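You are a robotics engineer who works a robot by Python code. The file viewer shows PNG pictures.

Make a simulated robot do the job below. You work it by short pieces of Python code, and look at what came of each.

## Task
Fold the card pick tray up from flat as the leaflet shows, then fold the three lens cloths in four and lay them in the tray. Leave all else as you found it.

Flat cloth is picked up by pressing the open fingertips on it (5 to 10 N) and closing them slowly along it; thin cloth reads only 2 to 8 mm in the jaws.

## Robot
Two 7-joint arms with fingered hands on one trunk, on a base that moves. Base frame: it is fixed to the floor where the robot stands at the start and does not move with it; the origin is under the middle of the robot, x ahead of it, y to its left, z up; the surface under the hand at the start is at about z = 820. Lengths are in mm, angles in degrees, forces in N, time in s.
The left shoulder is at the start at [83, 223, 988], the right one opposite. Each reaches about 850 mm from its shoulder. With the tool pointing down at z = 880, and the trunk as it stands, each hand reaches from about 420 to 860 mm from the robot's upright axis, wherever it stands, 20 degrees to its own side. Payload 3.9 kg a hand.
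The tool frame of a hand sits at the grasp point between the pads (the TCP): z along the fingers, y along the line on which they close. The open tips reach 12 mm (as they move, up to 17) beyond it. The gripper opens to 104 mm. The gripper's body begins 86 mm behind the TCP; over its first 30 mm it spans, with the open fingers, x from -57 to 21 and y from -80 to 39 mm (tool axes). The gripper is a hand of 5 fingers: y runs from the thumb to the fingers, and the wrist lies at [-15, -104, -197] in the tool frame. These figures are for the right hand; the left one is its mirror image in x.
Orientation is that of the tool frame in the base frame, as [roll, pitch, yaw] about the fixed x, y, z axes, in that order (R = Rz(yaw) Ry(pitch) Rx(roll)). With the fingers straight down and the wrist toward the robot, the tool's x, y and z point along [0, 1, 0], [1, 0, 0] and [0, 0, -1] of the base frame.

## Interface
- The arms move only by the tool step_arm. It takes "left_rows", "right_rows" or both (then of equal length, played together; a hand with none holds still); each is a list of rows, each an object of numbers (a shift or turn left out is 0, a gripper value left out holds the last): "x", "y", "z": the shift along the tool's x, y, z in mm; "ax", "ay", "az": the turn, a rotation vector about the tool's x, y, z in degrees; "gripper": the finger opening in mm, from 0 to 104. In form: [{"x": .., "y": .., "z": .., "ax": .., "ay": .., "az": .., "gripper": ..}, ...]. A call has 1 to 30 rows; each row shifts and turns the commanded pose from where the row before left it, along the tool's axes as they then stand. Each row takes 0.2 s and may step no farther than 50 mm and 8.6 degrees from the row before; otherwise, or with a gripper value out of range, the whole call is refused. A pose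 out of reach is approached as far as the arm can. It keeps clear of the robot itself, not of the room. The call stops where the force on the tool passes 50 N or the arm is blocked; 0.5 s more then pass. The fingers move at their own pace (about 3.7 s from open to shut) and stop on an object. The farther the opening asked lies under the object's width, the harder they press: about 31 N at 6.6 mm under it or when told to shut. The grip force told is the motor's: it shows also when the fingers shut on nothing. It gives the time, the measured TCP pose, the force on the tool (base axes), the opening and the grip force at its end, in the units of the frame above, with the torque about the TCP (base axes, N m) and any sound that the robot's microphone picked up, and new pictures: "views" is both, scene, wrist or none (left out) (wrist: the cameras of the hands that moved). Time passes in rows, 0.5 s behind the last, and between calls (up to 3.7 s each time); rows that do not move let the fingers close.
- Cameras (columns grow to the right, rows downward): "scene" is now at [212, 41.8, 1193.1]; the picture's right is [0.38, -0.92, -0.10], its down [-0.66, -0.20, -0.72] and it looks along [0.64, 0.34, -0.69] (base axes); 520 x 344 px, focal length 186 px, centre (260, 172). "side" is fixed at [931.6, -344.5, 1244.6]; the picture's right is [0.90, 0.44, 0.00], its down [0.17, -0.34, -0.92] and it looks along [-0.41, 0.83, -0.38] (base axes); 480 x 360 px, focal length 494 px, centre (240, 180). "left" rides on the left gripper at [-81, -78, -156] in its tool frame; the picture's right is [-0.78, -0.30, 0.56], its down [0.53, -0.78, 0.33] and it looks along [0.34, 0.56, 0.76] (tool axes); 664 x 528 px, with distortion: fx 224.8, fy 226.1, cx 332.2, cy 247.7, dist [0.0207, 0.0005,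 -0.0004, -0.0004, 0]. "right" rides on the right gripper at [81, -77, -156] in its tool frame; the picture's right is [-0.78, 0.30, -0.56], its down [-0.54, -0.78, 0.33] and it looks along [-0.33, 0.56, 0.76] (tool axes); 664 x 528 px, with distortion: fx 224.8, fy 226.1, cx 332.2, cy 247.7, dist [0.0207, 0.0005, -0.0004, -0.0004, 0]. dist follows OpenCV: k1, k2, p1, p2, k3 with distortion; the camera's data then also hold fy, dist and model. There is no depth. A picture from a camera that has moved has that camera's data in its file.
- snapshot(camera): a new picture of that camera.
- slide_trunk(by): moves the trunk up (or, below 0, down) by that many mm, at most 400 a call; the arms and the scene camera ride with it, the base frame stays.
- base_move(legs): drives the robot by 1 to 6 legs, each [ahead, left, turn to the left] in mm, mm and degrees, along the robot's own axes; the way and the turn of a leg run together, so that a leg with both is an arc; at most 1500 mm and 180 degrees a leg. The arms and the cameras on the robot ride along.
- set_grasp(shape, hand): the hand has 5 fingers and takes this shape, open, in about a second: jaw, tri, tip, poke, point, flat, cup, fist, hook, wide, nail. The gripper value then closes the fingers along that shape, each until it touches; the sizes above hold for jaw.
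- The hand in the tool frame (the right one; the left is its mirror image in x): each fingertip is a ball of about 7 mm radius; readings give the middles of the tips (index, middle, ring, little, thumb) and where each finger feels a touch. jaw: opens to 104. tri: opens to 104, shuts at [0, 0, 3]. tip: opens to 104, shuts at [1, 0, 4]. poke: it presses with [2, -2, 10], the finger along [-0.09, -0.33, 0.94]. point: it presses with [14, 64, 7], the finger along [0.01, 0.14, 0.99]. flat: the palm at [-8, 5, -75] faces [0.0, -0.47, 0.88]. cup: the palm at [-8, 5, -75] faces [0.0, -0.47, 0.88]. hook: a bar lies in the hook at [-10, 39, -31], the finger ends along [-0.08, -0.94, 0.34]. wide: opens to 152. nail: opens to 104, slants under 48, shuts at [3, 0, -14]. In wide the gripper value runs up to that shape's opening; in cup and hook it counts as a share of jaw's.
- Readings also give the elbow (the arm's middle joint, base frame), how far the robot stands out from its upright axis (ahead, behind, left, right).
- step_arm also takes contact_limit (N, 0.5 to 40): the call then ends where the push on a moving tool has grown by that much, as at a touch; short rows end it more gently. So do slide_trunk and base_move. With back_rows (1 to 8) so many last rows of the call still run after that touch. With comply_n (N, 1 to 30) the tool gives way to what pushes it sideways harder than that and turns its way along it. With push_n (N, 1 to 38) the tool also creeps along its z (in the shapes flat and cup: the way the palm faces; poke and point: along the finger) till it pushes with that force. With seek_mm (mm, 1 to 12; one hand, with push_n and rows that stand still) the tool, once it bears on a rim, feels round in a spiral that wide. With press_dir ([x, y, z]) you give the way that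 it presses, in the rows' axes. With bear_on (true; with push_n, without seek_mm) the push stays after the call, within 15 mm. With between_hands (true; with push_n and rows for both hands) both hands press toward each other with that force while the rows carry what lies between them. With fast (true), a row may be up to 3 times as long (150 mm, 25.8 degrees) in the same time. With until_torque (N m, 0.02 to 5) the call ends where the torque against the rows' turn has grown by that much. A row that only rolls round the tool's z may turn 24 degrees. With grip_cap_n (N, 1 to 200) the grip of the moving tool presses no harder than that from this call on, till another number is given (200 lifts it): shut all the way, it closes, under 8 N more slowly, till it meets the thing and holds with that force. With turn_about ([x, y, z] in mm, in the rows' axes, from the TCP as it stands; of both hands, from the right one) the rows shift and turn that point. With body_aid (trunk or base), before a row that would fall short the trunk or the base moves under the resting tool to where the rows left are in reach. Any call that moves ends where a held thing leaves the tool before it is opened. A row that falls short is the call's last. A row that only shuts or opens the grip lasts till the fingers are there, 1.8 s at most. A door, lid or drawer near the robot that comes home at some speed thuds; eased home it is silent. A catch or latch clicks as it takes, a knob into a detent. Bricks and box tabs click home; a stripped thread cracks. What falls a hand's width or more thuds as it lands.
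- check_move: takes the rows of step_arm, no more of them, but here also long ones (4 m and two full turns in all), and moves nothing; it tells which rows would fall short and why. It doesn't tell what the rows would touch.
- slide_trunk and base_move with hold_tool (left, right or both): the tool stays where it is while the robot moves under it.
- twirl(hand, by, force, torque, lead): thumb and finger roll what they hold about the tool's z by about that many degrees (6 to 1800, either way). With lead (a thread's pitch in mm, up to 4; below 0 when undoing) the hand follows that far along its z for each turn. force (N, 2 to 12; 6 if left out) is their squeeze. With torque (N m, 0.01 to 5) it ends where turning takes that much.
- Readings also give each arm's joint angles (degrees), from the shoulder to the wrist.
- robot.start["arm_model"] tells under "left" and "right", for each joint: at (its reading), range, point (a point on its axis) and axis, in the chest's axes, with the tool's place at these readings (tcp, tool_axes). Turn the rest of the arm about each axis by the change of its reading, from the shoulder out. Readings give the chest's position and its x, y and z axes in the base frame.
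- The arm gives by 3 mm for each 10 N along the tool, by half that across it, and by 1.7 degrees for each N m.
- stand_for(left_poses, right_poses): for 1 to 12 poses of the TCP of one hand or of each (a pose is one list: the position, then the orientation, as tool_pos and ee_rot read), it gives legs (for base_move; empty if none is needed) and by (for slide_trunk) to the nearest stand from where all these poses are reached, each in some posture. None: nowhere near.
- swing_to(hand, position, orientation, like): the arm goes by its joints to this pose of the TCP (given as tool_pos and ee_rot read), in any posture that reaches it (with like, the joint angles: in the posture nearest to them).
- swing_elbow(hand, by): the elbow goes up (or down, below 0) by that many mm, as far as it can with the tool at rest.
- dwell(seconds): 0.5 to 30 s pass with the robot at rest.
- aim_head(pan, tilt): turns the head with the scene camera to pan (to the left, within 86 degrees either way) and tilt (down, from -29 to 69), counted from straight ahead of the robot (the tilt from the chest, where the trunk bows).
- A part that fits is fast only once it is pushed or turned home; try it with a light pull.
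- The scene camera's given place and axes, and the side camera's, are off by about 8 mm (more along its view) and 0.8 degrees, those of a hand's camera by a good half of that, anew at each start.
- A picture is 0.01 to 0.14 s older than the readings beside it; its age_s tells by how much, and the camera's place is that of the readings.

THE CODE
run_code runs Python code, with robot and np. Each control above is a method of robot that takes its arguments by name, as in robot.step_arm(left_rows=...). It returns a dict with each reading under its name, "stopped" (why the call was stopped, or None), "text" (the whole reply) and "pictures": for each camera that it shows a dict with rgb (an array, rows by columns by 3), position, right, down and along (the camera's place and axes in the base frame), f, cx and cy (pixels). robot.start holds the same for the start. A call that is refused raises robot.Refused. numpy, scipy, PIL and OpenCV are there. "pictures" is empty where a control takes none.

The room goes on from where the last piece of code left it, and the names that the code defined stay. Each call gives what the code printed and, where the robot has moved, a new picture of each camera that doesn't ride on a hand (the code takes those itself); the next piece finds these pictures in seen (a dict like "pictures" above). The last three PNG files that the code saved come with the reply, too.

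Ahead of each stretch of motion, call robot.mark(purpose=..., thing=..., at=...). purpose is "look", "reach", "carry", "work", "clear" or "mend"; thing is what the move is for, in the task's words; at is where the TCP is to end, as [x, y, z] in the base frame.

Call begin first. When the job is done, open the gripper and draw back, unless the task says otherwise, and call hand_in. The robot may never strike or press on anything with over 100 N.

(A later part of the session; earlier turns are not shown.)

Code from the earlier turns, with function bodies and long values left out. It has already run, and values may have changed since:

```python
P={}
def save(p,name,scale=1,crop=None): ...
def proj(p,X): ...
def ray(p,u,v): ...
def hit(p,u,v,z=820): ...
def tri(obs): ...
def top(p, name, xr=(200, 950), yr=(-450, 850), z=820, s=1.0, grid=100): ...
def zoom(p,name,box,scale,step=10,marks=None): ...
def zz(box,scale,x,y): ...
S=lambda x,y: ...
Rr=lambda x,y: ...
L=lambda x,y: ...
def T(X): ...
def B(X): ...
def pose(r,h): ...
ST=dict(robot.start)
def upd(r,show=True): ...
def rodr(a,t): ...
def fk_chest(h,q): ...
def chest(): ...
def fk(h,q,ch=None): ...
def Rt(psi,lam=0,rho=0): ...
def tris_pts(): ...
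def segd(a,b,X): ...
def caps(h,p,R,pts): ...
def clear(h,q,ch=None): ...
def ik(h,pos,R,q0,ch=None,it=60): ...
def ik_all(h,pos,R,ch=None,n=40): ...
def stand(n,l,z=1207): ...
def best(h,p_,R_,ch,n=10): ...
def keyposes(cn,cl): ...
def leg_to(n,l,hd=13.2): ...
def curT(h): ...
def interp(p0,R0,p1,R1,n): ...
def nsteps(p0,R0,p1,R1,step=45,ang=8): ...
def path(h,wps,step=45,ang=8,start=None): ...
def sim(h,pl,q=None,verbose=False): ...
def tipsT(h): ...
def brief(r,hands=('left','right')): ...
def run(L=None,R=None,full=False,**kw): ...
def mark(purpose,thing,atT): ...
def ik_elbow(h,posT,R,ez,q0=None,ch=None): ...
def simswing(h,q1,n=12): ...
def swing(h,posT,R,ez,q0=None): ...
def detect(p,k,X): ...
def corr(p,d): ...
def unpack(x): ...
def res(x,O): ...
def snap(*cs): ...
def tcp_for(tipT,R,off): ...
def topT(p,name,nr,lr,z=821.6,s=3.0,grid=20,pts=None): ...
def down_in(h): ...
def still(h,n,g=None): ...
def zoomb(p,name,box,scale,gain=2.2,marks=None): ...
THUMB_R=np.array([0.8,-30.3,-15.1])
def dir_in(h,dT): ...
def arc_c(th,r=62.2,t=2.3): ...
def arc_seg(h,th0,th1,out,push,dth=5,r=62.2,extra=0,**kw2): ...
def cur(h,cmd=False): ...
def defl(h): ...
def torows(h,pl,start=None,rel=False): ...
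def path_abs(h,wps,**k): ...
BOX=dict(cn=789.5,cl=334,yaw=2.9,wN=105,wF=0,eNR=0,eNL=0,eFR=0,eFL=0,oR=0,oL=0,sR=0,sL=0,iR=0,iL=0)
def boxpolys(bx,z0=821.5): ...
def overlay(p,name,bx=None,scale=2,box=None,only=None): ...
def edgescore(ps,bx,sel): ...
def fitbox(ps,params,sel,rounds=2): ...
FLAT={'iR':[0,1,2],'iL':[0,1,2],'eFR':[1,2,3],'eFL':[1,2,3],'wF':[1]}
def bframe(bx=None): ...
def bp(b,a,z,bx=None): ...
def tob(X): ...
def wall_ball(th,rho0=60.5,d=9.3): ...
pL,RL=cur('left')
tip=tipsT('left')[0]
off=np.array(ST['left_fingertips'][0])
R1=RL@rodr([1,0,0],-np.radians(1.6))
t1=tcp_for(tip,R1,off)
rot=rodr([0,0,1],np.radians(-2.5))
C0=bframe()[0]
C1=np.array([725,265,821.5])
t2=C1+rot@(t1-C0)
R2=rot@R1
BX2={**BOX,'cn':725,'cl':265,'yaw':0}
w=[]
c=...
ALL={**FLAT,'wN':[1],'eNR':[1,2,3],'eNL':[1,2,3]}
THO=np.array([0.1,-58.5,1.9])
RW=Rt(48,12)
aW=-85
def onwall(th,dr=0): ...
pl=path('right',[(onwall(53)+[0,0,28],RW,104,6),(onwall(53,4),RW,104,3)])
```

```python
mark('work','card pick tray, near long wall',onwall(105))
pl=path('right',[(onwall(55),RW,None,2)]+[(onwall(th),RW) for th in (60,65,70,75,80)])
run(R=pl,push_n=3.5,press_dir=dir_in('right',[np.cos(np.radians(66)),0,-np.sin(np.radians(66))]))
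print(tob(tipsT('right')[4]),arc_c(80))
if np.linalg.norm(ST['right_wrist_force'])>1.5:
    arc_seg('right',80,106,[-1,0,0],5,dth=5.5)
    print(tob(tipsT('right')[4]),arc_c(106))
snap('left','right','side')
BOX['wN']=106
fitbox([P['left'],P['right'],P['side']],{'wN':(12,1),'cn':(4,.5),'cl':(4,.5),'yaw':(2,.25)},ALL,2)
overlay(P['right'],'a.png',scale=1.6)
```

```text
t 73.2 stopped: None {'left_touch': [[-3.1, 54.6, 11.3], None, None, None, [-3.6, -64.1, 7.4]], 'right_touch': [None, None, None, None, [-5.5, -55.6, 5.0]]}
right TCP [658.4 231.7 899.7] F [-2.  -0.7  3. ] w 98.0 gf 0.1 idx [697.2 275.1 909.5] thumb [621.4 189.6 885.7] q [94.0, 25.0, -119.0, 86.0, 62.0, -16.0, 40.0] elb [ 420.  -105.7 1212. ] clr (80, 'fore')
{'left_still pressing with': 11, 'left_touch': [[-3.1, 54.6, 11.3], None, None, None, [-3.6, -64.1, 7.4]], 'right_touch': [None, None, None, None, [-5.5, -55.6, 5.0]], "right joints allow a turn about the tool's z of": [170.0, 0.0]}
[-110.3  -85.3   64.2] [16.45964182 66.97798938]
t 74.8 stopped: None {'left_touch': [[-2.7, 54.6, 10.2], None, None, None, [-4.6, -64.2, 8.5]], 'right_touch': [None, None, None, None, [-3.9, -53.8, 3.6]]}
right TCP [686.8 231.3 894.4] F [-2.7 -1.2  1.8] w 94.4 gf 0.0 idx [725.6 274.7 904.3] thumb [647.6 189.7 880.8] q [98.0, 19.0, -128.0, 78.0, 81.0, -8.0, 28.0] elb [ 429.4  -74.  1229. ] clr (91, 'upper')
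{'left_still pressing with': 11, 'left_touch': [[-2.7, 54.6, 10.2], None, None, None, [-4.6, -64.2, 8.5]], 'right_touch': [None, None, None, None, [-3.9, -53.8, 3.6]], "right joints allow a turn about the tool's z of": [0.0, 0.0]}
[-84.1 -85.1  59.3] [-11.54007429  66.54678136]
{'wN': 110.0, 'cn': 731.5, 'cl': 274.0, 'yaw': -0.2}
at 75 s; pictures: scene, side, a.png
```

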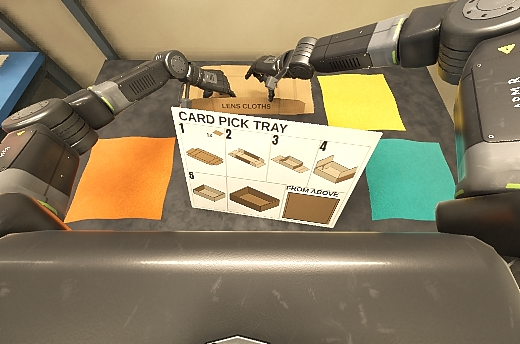

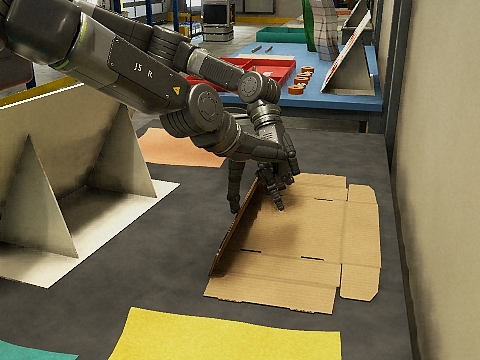

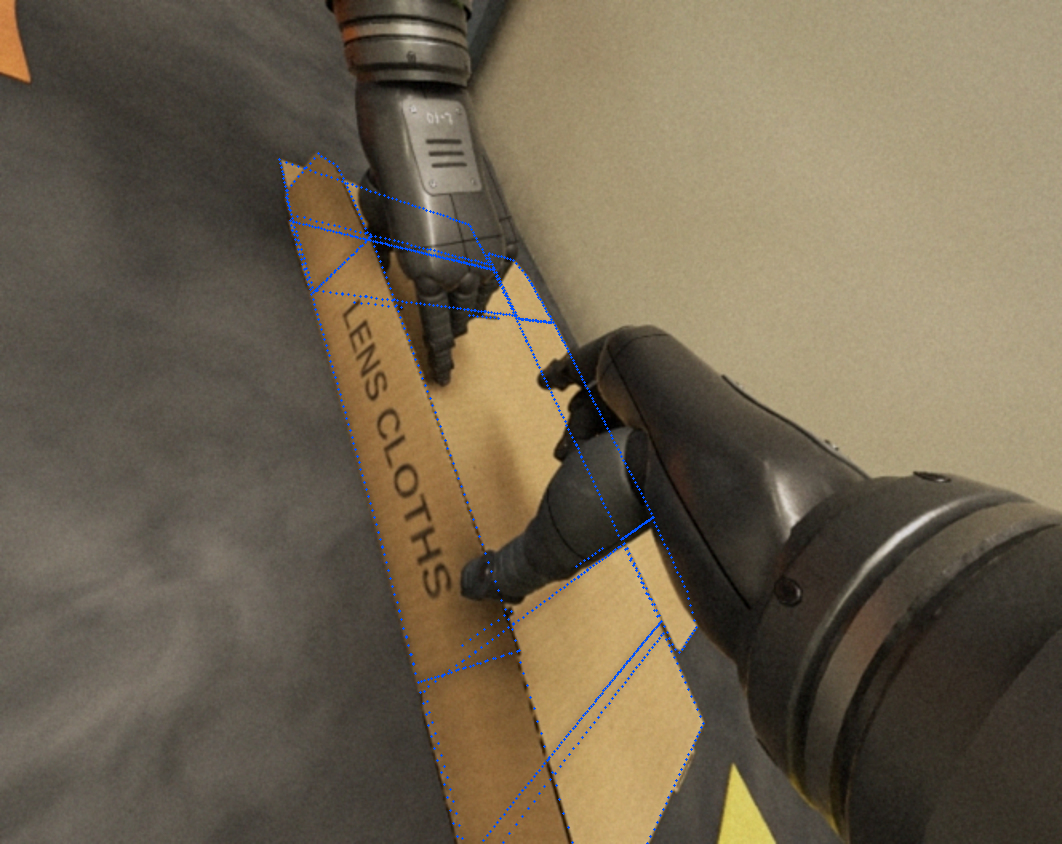

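```python
def face(th,rho,d=8.8):
    a=np.radians(th); return rho*np.array([np.cos(a),np.sin(a)])-d*np.array([-np.sin(a),np.cos(a)])
def facepath(h,seq,out):
    p0=curT(h); c0=face(*seq[0]); out=np.array(out,float)
    return path(h,[(p0+out*(face(*s)-c0)[0]+[0,0,(face(*s)-c0)[1]],) for s in seq[1:]])
pL,RL=cur('left'); tip=tipsT('left')[0]; off=np.array(ST['left_fingertips'][0])
axis=B(tipsT('left')[0]-tipsT('left')[4]); R1=rodr(axis,-np.radians(11))@RL; t1=tcp_for(tip,R1,off)
plL=path('left',[(t1,R1,None,3),(t1,R1,None,2)]); sim('left',plL); print(T(R1[:,2]*100))
plR=facepath('right',[(110,60),(112,58.5),(116,57),(120,55.5),(124,54.3),(128,53)],[-1,0,0])
run(L=plL,R=plR)
pL=curT('left')
plL=path('left',[(pL+[3,3,22],),(pL+[12,15,50],),(pL+[15,30,70],)])
plR=facepath('right',[(128,53),(132,51.5),(137,50),(142,48.5),(147,47.3),(149,47),(149,47),(149,47)],[-1,0,0])
run(L=plL,R=plR)
print(tob(tipsT('right')[4]))
snap('left','right','side')
BOX['wN']=148
fitbox([P['left'],P['right'],P['side']],{'wN':(14,1),'cn':(8,.5),'cl':(4,.5),'yaw':(3,.25)},ALL,3)
overlay(P['right'],'a.png',scale=1.6); overlay(P['side'],'c.png',scale=4,box=(160,140,440,340))
```

```text
left n 5 worst (95, 'fore') end (95, 'fore') q [ 67.  26. -74.  53. 102. -55. -71.] elbow [ 391.3  587.9 1086. ] err 0.0 margin 49
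[ 14.4   0.3 -99. ]
t 78.2 stopped: None {'left_touch': [[-2.6, 55.8, 10.0], None, None, None, [-4.4, -64.3, 7.9]], 'right_touch': [None, None, None, None, [-3.7, -54.5, 5.4]]}
left TCP [699.3 370.9 832.9] F [ 3.6  1.  11.3] w 86.3 gf 0.0 idx [708.  321.7 830.5] thumb [690.  427.5 830.7] q [67.0, 26.0, -74.0, 53.0, 102.0, -56.0, -71.0] elb [ 392.4  586.9 1086. ] clr (93, 'fore')
right TCP [700.7 231.6 883.9] F [-1.6 -0.   4.2] w 94.1 gf 0.0 idx [739.5 275.  893.7] thumb [663.7 190.9 870.9] q [91.0, 20.0, -120.0, 72.0, 90.0, -13.0, 11.0] elb [ 428.5  -77.9 1197. ] clr (69, 'upper')
{'left_touch': [[-2.6, 55.8, 10.0], None, None, None, [-4.4, -64.3, 7.9]], 'right_touch': [None, None, None, None, [-3.7, -54.5, 5.4]], "left joints allow a turn about the tool's z of": [30.0, -30.0], "right joints allow a turn about the tool's z of": [0.0, 0.0]}
t 80.1 stopped: None {'left_mean force': [0.1, 0.14, -0.27], 'right_mean force': [-0.83, -0.07, 0.72], 'right_touch': [None, None, None, None, [-3.2, -47.2, -26.1]]}
left TCP [711.5 401.1 896.1] F [ 0.2  0.1 -0.3] w 104.0 gf 0.1 idx [721.4 342.7 894.8] thumb [702.2 459.9 892.8] q [72.0, 29.0, -71.0, 54.0, 103.0, -63.0, -69.0] elb [ 396.3  603.5 1114.9] clr (115, 'fore')
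right TCP [711.5 231.3 866.1] F [-1.  -0.1  0.9] w 94.9 gf 0.0 idx [750.4 274.7 875.9] thumb [674.4 192.1 852.6] q [87.0, 19.0, -116.0, 68.0, 95.0, -14.0, 2.0] elb [ 428.5  -73.8 1173. ] clr (50, 'upper')
{'left_mean force': [0.1, 0.14, -0.27], 'right_mean force': [-0.83, -0.07, 0.72], 'right_touch': [None, None, None, None, [-3.2, -47.2, -26.1]], "left joints allow a turn about the tool's z of": [30.0, -190.0], "right joints allow a turn about the tool's z of": [0.0, 0.0]}
[-56.8 -82.1  31.1]
{'wN': 115.0, 'cn': 737.5, 'cl': 276.0, 'yaw': 6.8}
at 80 s; pictures: scene, side, a.png, c.png
```

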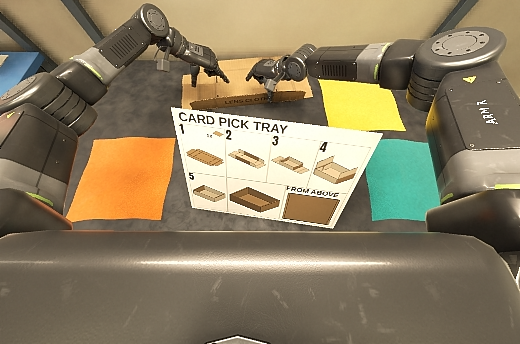

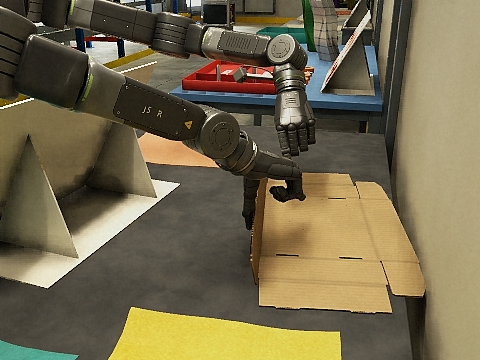

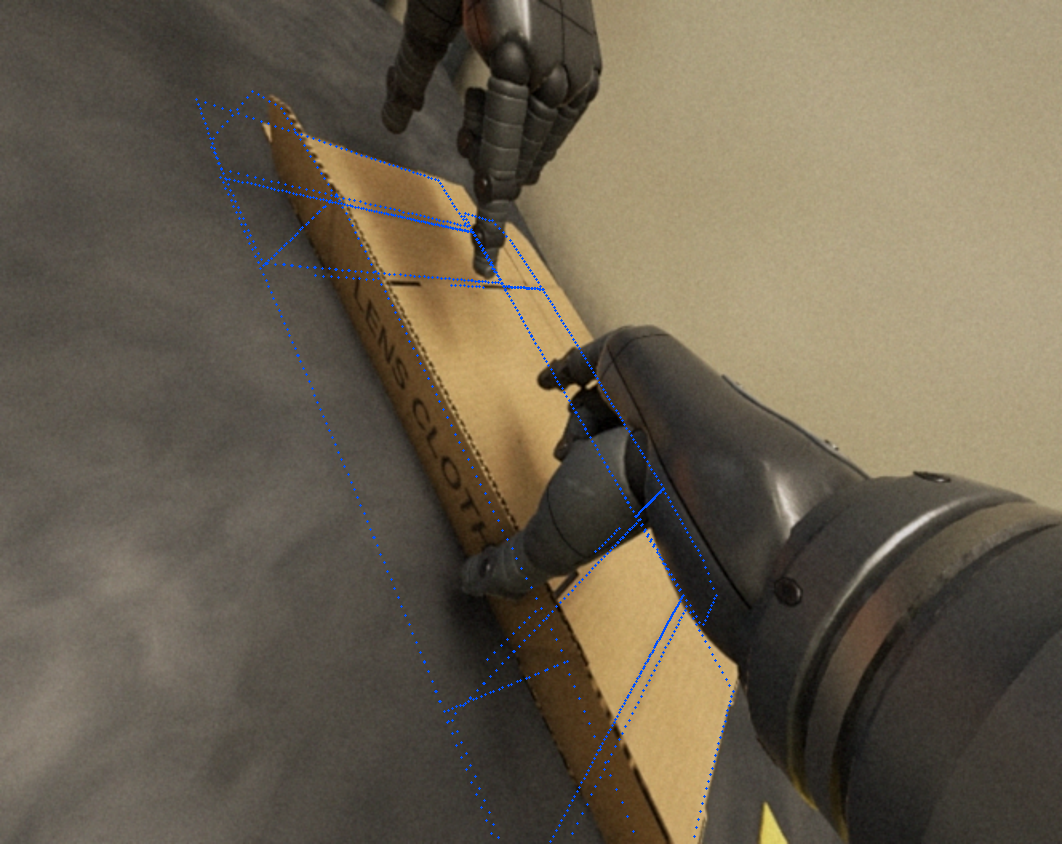

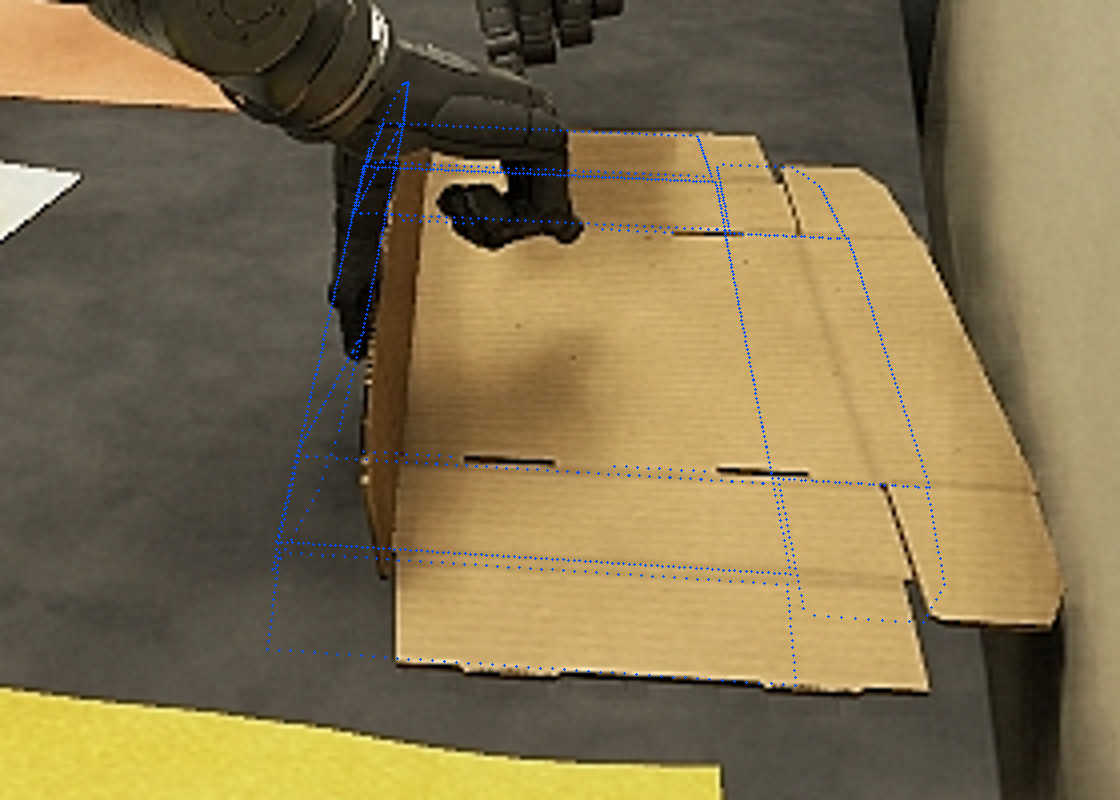

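```python
BOX.update(cn=771,cl=277,yaw=10,wN=85)
fitbox([P['left'],P['right'],P['side']],{'cn':(10,1),'cl':(6,1),'yaw':(3,.5),'wN':(14,1)},ALL,3)
fitbox([P['left'],P['right'],P['side']],{'cn':(2,.25),'cl':(2,.25),'yaw':(1,.1),'wN':(5,.5)},ALL)
overlay(P['left'],'a.png',scale=1.6); overlay(P['side'],'c.png',scale=4,box=(160,140,440,340))
print(tob(tipsT('right')[4]))
RH=Rt(-90+BOX['yaw']+3,0,18); tH=tcp_for(bp(-8,55,8),RH,[-0.4,59,1.7])
pl=path('left',[(tH+[0,0,25],RH,None,2),(tH+[0,0,3],RH,None,2)]); sim('left',pl); print(tob(T(B(tH)+RH@[-0.6,-58,1.3])))
```

```text
{'cn': 780.0, 'cl': 281.0, 'yaw': 9.0, 'wN': 74.0}
{'cn': 779.5, 'cl': 280.75, 'yaw': 8.9, 'wN': 75.0}
[-117.5  -71.3   31.1]
left n 4 worst (90, 'fore') end (90, 'fore') q [ 67.  24. -72.  46.  98. -49. -76.] elbow [ 398.9  573.5 1085.6] err 0.0 margin 44
[-14.4 171.8   8.3]
at 80 s; pictures: a.png, c.png
```

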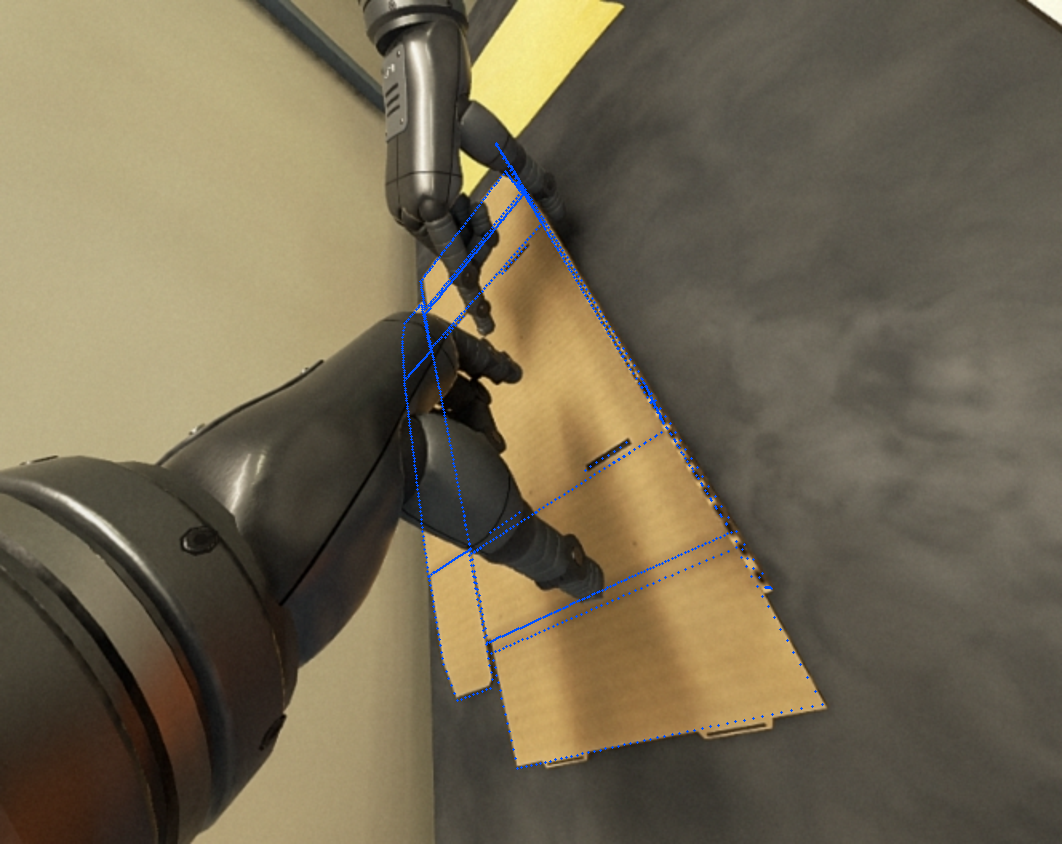

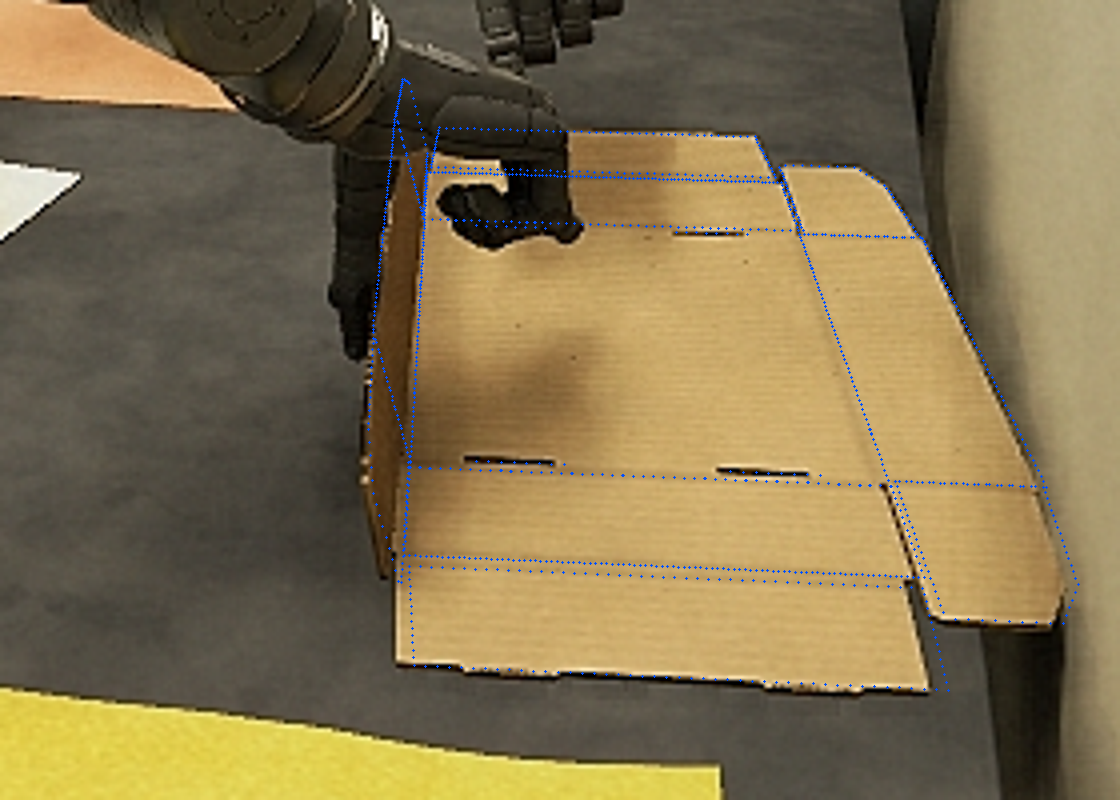

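```python
from scipy.optimize import minimize
def fit2(ps,names,sel,spread,n=10,quiet=False):
    rng=np.random.default_rng(1); x0=np.array([BOX[k] for k in names],float); sp=np.array(spread,float); best=None
    f=lambda x:-edgescore(ps,{**BOX,**dict(zip(names,x))},sel)
    cand=[x0]+[x0+sp*rng.uniform(-1,1,len(x0)) for _ in range(25*n)]
    cand.sort(key=f)
    for c in cand[:4]:
        s=minimize(f,c,method='Nelder-Mead',options=dict(initial_simplex=np.r_[[c],c+np.diag(sp*0.25)],xatol=0.05,fatol=1,maxfev=250))
        if best is None or s.fun<best.fun: best=s
    BOX.update({k:float(np.round(v,2)) for k,v in zip(names,best.x)})
    if not quiet: print({k:BOX[k] for k in names},round(-best.fun))
PS=lambda:[P['left'],P['right'],P['side']]
fit2(PS(),['cn','cl','yaw'],FLAT,[6,4,2]); fit2(PS(),['wN'],{'wN':[1],'eNR':[1,2,3],'eNL':[1,2,3]},[12],2)
RH=Rt(-90+BOX['yaw']+3,0.5,18); tH=tcp_for(bp(-8,55,8),RH,[-0.4,59,1.7])
BX2={**BOX,'cn':712,'cl':262,'yaw':0}
aW=-65; RW=Rt(48,10)
def thumb_at(c,bx=None): return tcp_for(bp(-96.3-c[0],aW,c[1],bx),RW,THO)
tR=thumb_at(wall_ball(62)+[14,0],BX2)
plR=path('right',[(curT('right')+[-25,-5,8],None,None,1),(tR,RW,None,4)]); sim('right',plR)
plL=path('left',[(tH+[0,0,25],RH,None,3),(tH+[0,0,3],RH,None,2)])
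mark('mend','card pick tray, floor',tH)
run(L=plL,R=plR)
rot=rodr([0,0,1],np.radians(-BOX['yaw']-0.3)); C0=bframe()[0]; C1=bframe(BX2)[0]+[-5,-3,0]
t1=tH; t2=C1+rot@(t1-C0); R2=rot@RH
pl=path('left',[(t1+[0,0,-1],RH,None,4),(t1+(t2-t1)*0.05+[0,0,-1],RH,None,1),(t2+[0,0,-1],R2,None,7),(t2+[0,0,-1],R2,None,1)]); sim('left',pl)
run(L=pl,push_n=14,press_dir=down_in('left'),bear_on=True)
snap('left','right','side')
BOX.update(cn=712,cl=262,yaw=0,wN=65)
fit2(PS(),['cn','cl','yaw'],FLAT,[10,8,3]); fit2(PS(),['wN'],{'wN':[1],'eNR':[1,2,3],'eNL':[1,2,3]},[12],2)
overlay(P['right'],'a.png',scale=1.6); overlay(P['side'],'c.png',scale=4,box=(160,140,440,340))
```

```text
{'cn': 776.4, 'cl': 281.11, 'yaw': 8.23} 17212
{'wN': 79.75} 5150
right n 5 worst (40, 'cam') end (40, 'cam') q [  87.   30. -110.   98.   47.  -29.   48.] elbow [ 408.9 -131.1 1175.8] err 0.1 margin 37
t 82.5 stopped: None {}
left TCP [749.6 392.5 833.6] F [-0.1 -0.2 -0.2] w 104.0 gf 0.0 idx [762.4 334.7 832.3] thumb [738.3 450.9 830.6] q [67.0, 24.0, -73.0, 46.0, 100.0, -48.0, -78.0] elb [ 397.1  576.5 1087. ] clr (92, 'fore')
right TCP [600.8 239.8 885. ] F [ 0.2 -0.   0.1] w 99.1 gf 0.1 idx [639.1 284.1 893.1] thumb [562.5 197.6 872.3] q [85.0, 30.0, -108.0, 98.0, 47.0, -29.0, 46.0] elb [ 404.3 -132.8 1169. ] clr (39, 'cam')
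{"left joints allow a turn about the tool's z of": [20.0, -20.0], "right joints allow a turn about the tool's z of": [160.0, -10.0]}
left n 13 worst (91, 'fore') end (102, 'fore') q [ 64.  31. -75.  62.  99. -49. -77.] elbow [ 378.4  610.5 1080.6] err 0.2 margin 54
t 85.7 stopped: None {'left_touch': [[-3.8, 64.0, 6.7], None, None, None, [-2.3, -60.5, 6.3]]}
left TCP [700.8 373.  830.4] F [ 5.2  1.7 14.9] w 95.7 gf 0.1 idx [703.2 314.1 828.3] thumb [697.4 433.7 828.8] q [64.0, 30.0, -73.0, 62.0, 98.0, -49.0, -76.0] elb [ 378.   608.8 1077. ] clr (100, 'fore')
{'left_still pressing with': 14, 'left_touch': [[-3.8, 64.0, 6.7], None, None, None, [-2.3, -60.5, 6.3]], "left joints allow a turn about the tool's z of": [50.0, -30.0]}
{'cn': 717.88, 'cl': 260.19, 'yaw': 1.46} 16342
{'wN': 60.96} 6979
at 86 s; pictures: scene, side, a.png, c.png
```

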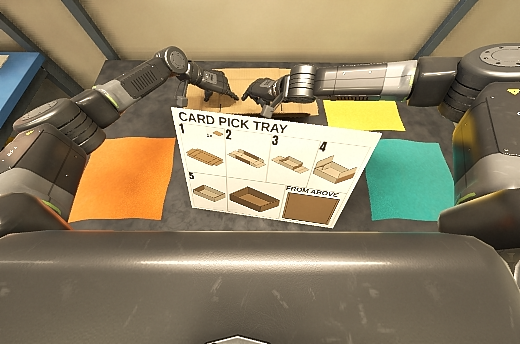

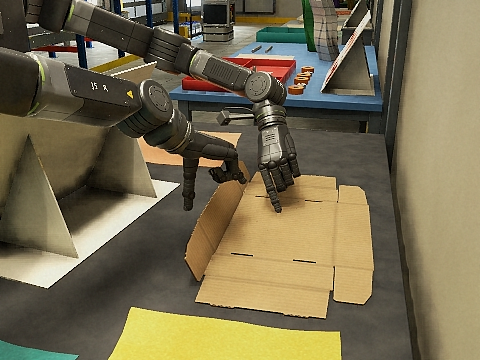

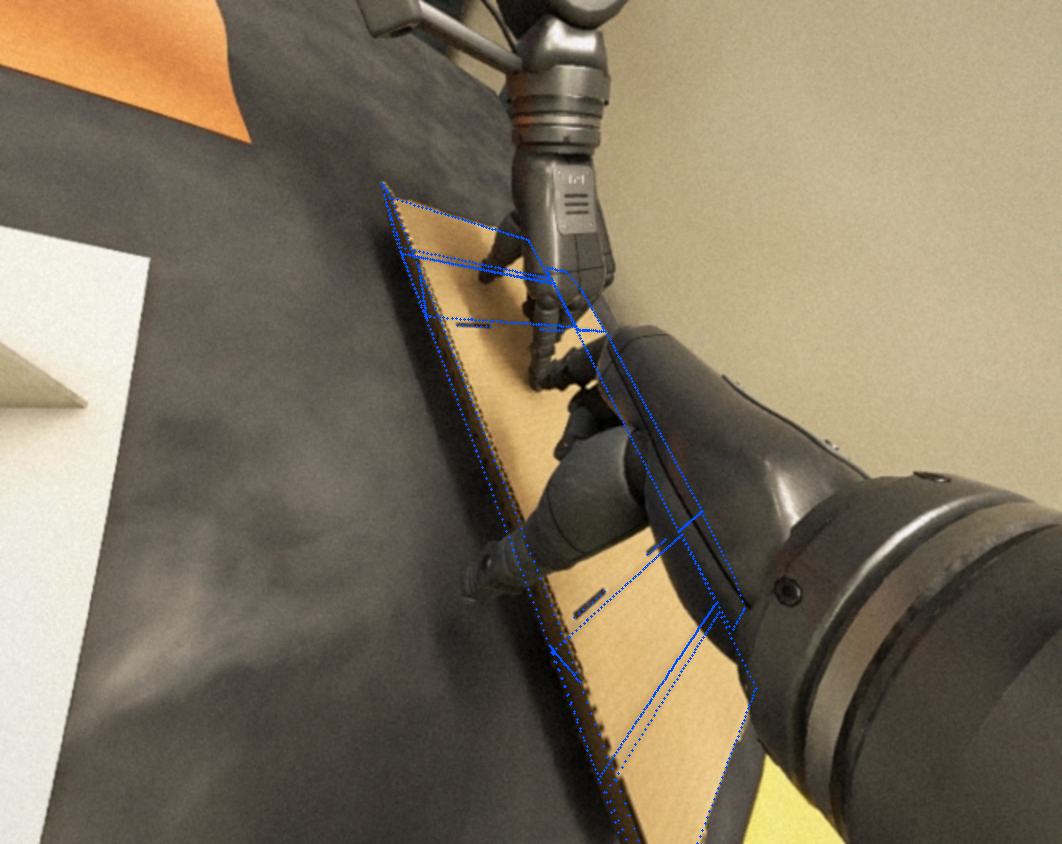

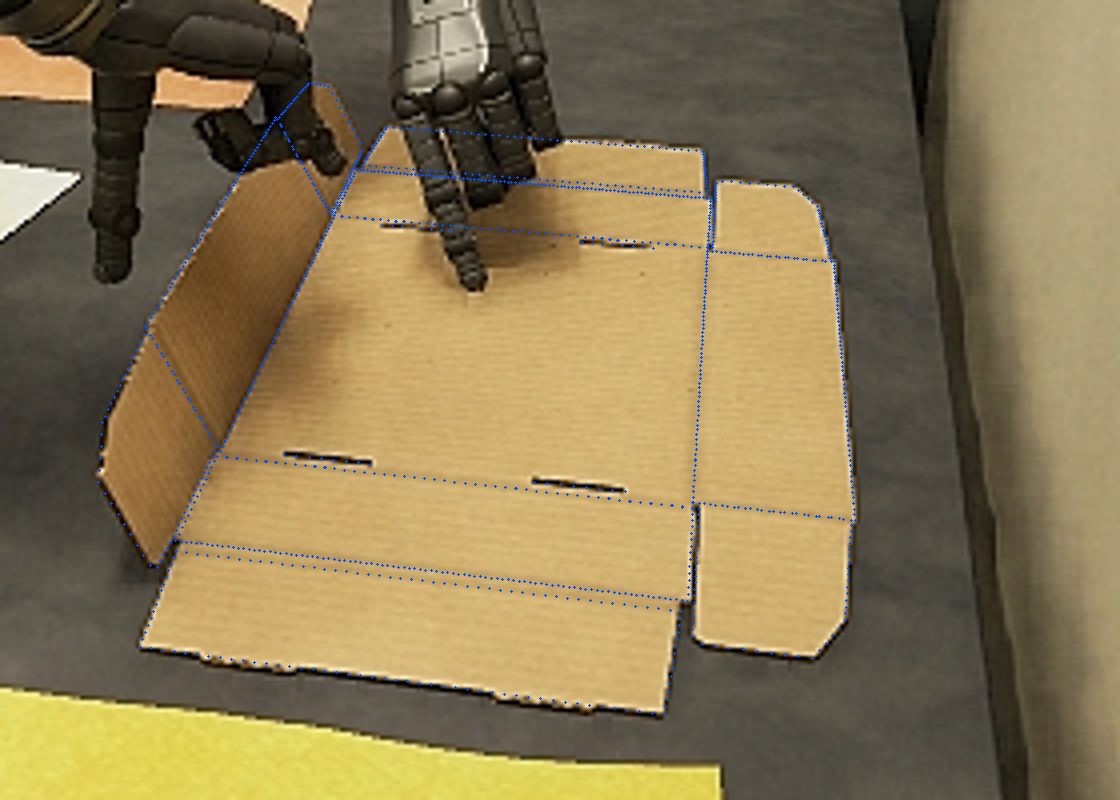

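```python
aW=-88
def ballpath(th,rho=57,d=8.8):
    return face(th,rho-(d*np.radians(th-90) if th>90 else 0),d) if th>=90 else (face(th,rho,2.0)+np.array([6.8,0]))
w=[(thumb_at(ballpath(61)+[6,0]),RW,None,2)]+[(thumb_at(ballpath(th)),RW) for th in list(range(66,171,7))]
pl=path('right',w); sim('right',pl)
mark('work','card pick tray, near long wall',w[-1][0])
run(R=pl)
print(tob(tipsT('right')[4]))
run(R=still('right',8),push_n=9,press_dir=down_in('right'))
print(tob(tipsT('right')[4]))
snap('left','right','side')
BOX['wN']=172
fit2(PS(),['cn','cl','yaw'],FLAT,[5,4,2]); fit2(PS(),['wN'],{'wN':[1],'eNR':[1,2,3],'eNL':[1,2,3]},[10],2)
overlay(P['right'],'a.png',scale=1.6); overlay(P['side'],'c.png',scale=4,box=(160,140,440,340))
```

```text
right n 17 worst (49, 'fore') end (50, 'upper') q [  85.   21. -114.   68.   96.  -16.   -1.] elbow [ 424.5  -86.2 1165.7] err 0.2 margin 33
t 89.7 stopped: None {'left_touch': [[-3.2, 58.3, 9.1], None, None, None, [-2.7, -60.6, 8.2]], 'right_touch': [None, None, None, None, [-0.5, -62.2, 4.8]]}
right TCP [702.  212.8 867.1] F [-8.2 -2.  20.5] w 97.5 gf 0.0 idx [741.3 256.5 873.5] thumb [659.2 169.3 857. ] q [87.0, 20.0, -115.0, 68.0, 97.0, -19.0, -0.0] elb [ 425.4  -82.3 1176. ] clr (57, 'upper')
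{'left_still pressing with': 14, 'left_touch': [[-3.2, 58.3, 9.1], None, None, None, [-2.7, -60.6, 8.2]], 'right_touch': [None, None, None, None, [-0.5, -62.2, 4.8]], "right joints allow a turn about the tool's z of": [0.0, 0.0]}
[-61.  -89.4  35.5]
t 91.9 stopped: None {'left_mean force': [2.82, 1.1, 14.69], 'left_touch': [[-3.1, 57.9, 8.1], None, None, None, [-4.3, -66.6, 6.5]], 'right_mean force': [-6.63, -2.24, 11.17], 'right_touch': [None, None, None, None, [-3.9, -63.1, 5.8]]}
right TCP [702.  212.2 868.9] F [-5.5 -2.   9.9] w 95.2 gf 0.0 idx [741.  256.  875.9] thumb [661.7 168.4 859.9] q [87.0, 21.0, -115.0, 70.0, 95.0, -18.0, 1.0] elb [ 426.   -84.5 1179. ] clr (60, 'upper')
{'left_mean force': [2.82, 1.1, 14.69], 'left_still pressing with': 14, 'left_touch': [[-3.1, 57.9, 8.1], None, None, None, [-4.3, -66.6, 6.5]], 'right_mean force': [-6.63, -2.24, 11.17], 'right_touch': [None, None, None, None, [-3.9, -63.1, 5.8]], "right joints allow a turn about the tool's z of": [0.0, 0.0]}
[-58.5 -90.3  38.4]
{'cn': 720.15, 'cl': 260.72, 'yaw': 2.35} 15449
{'wN': 160.18} 3244
at 92 s; pictures: scene, side, a.png, c.png
```

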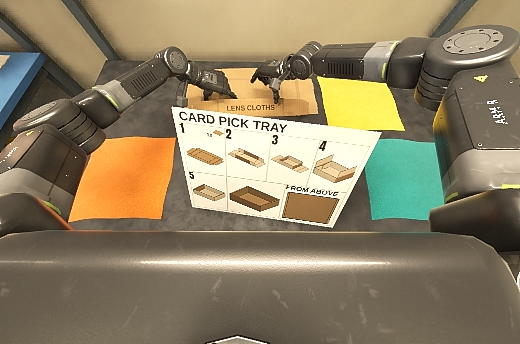

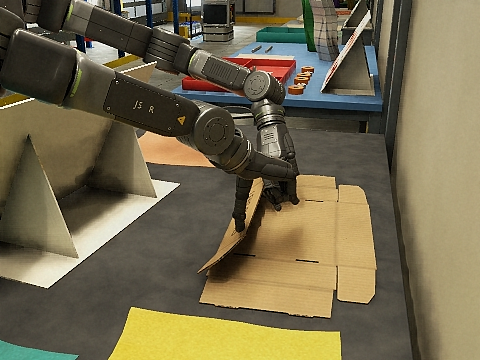

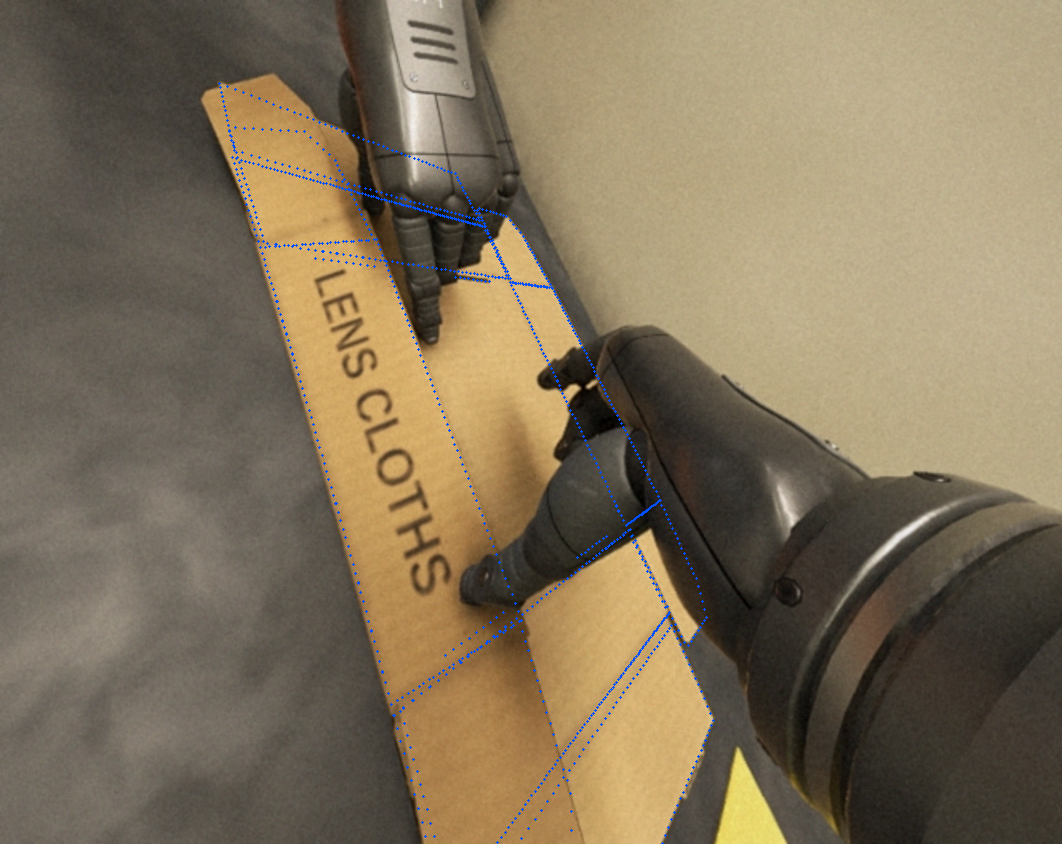

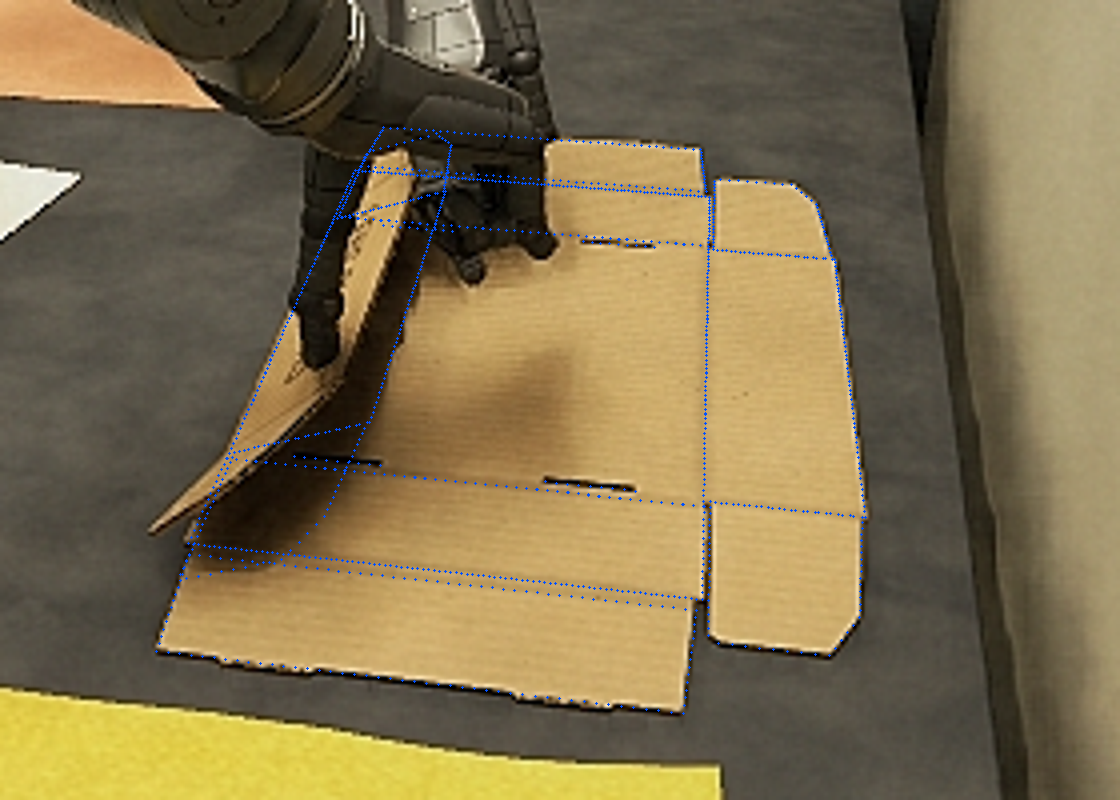

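```python
NW={'wN':[1],'eNR':[1,2,3,4],'eNL':[1,2,3,4]}
BOX.update(wN=143,eNR=-12,eNL=-12); fit2(PS(),['wN','eNR','eNL'],NW,[8,10,10],6)
overlay(P['left'],'b.png',scale=1.6,only=['wN','eN'])
p0=curT('right'); mark('clear','card pick tray, near long wall',p0+[-60,-20,45])
run(R=path('right',[(p0+[-10,0,12],None,None,2),(p0+[-25,-3,28],None,None,2),(p0+[-45,-15,45],None,None,2)]))
snap('left','right','side')
BOX.update(wN=68,eNR=-5,eNL=-5); fit2(PS(),['cn','cl','yaw'],FLAT,[5,4,2]); fit2(PS(),['wN','eNR','eNL'],NW,[10,10,10],6)
overlay(P['right'],'a.png',scale=1.6); overlay(P['side'],'c.png',scale=4,box=(160,140,440,340))
```

```text
{'wN': 138.78, 'eNR': -11.41, 'eNL': -12.18} 6890
t 93.7 stopped: None {'left_touch': [[-3.5, 57.8, 10.0], None, None, None, [-4.0, -64.6, 7.6]]}
right TCP [658.7 196.8 908.3] F [0.6 0.2 0.1] w 98.8 gf 0.0 idx [697.5 240.6 916.3] thumb [619.9 154.1 896.1] q [96.0, 29.0, -120.0, 87.0, 75.0, -17.0, 26.0] elb [ 409.8 -126.9 1224. ] clr (88, 'cam')
{'left_still pressing with': 14, 'left_touch': [[-3.5, 57.8, 10.0], None, None, None, [-4.0, -64.6, 7.6]], "right joints allow a turn about the tool's z of": [0.0, 0.0]}
{'cn': 719.52, 'cl': 260.63, 'yaw': 2.32} 16723
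{'wN': 75.86, 'eNR': 2.14, 'eNL': 1.21} 6408
at 94 s; pictures: scene, side, b.png, a.png, c.png
```

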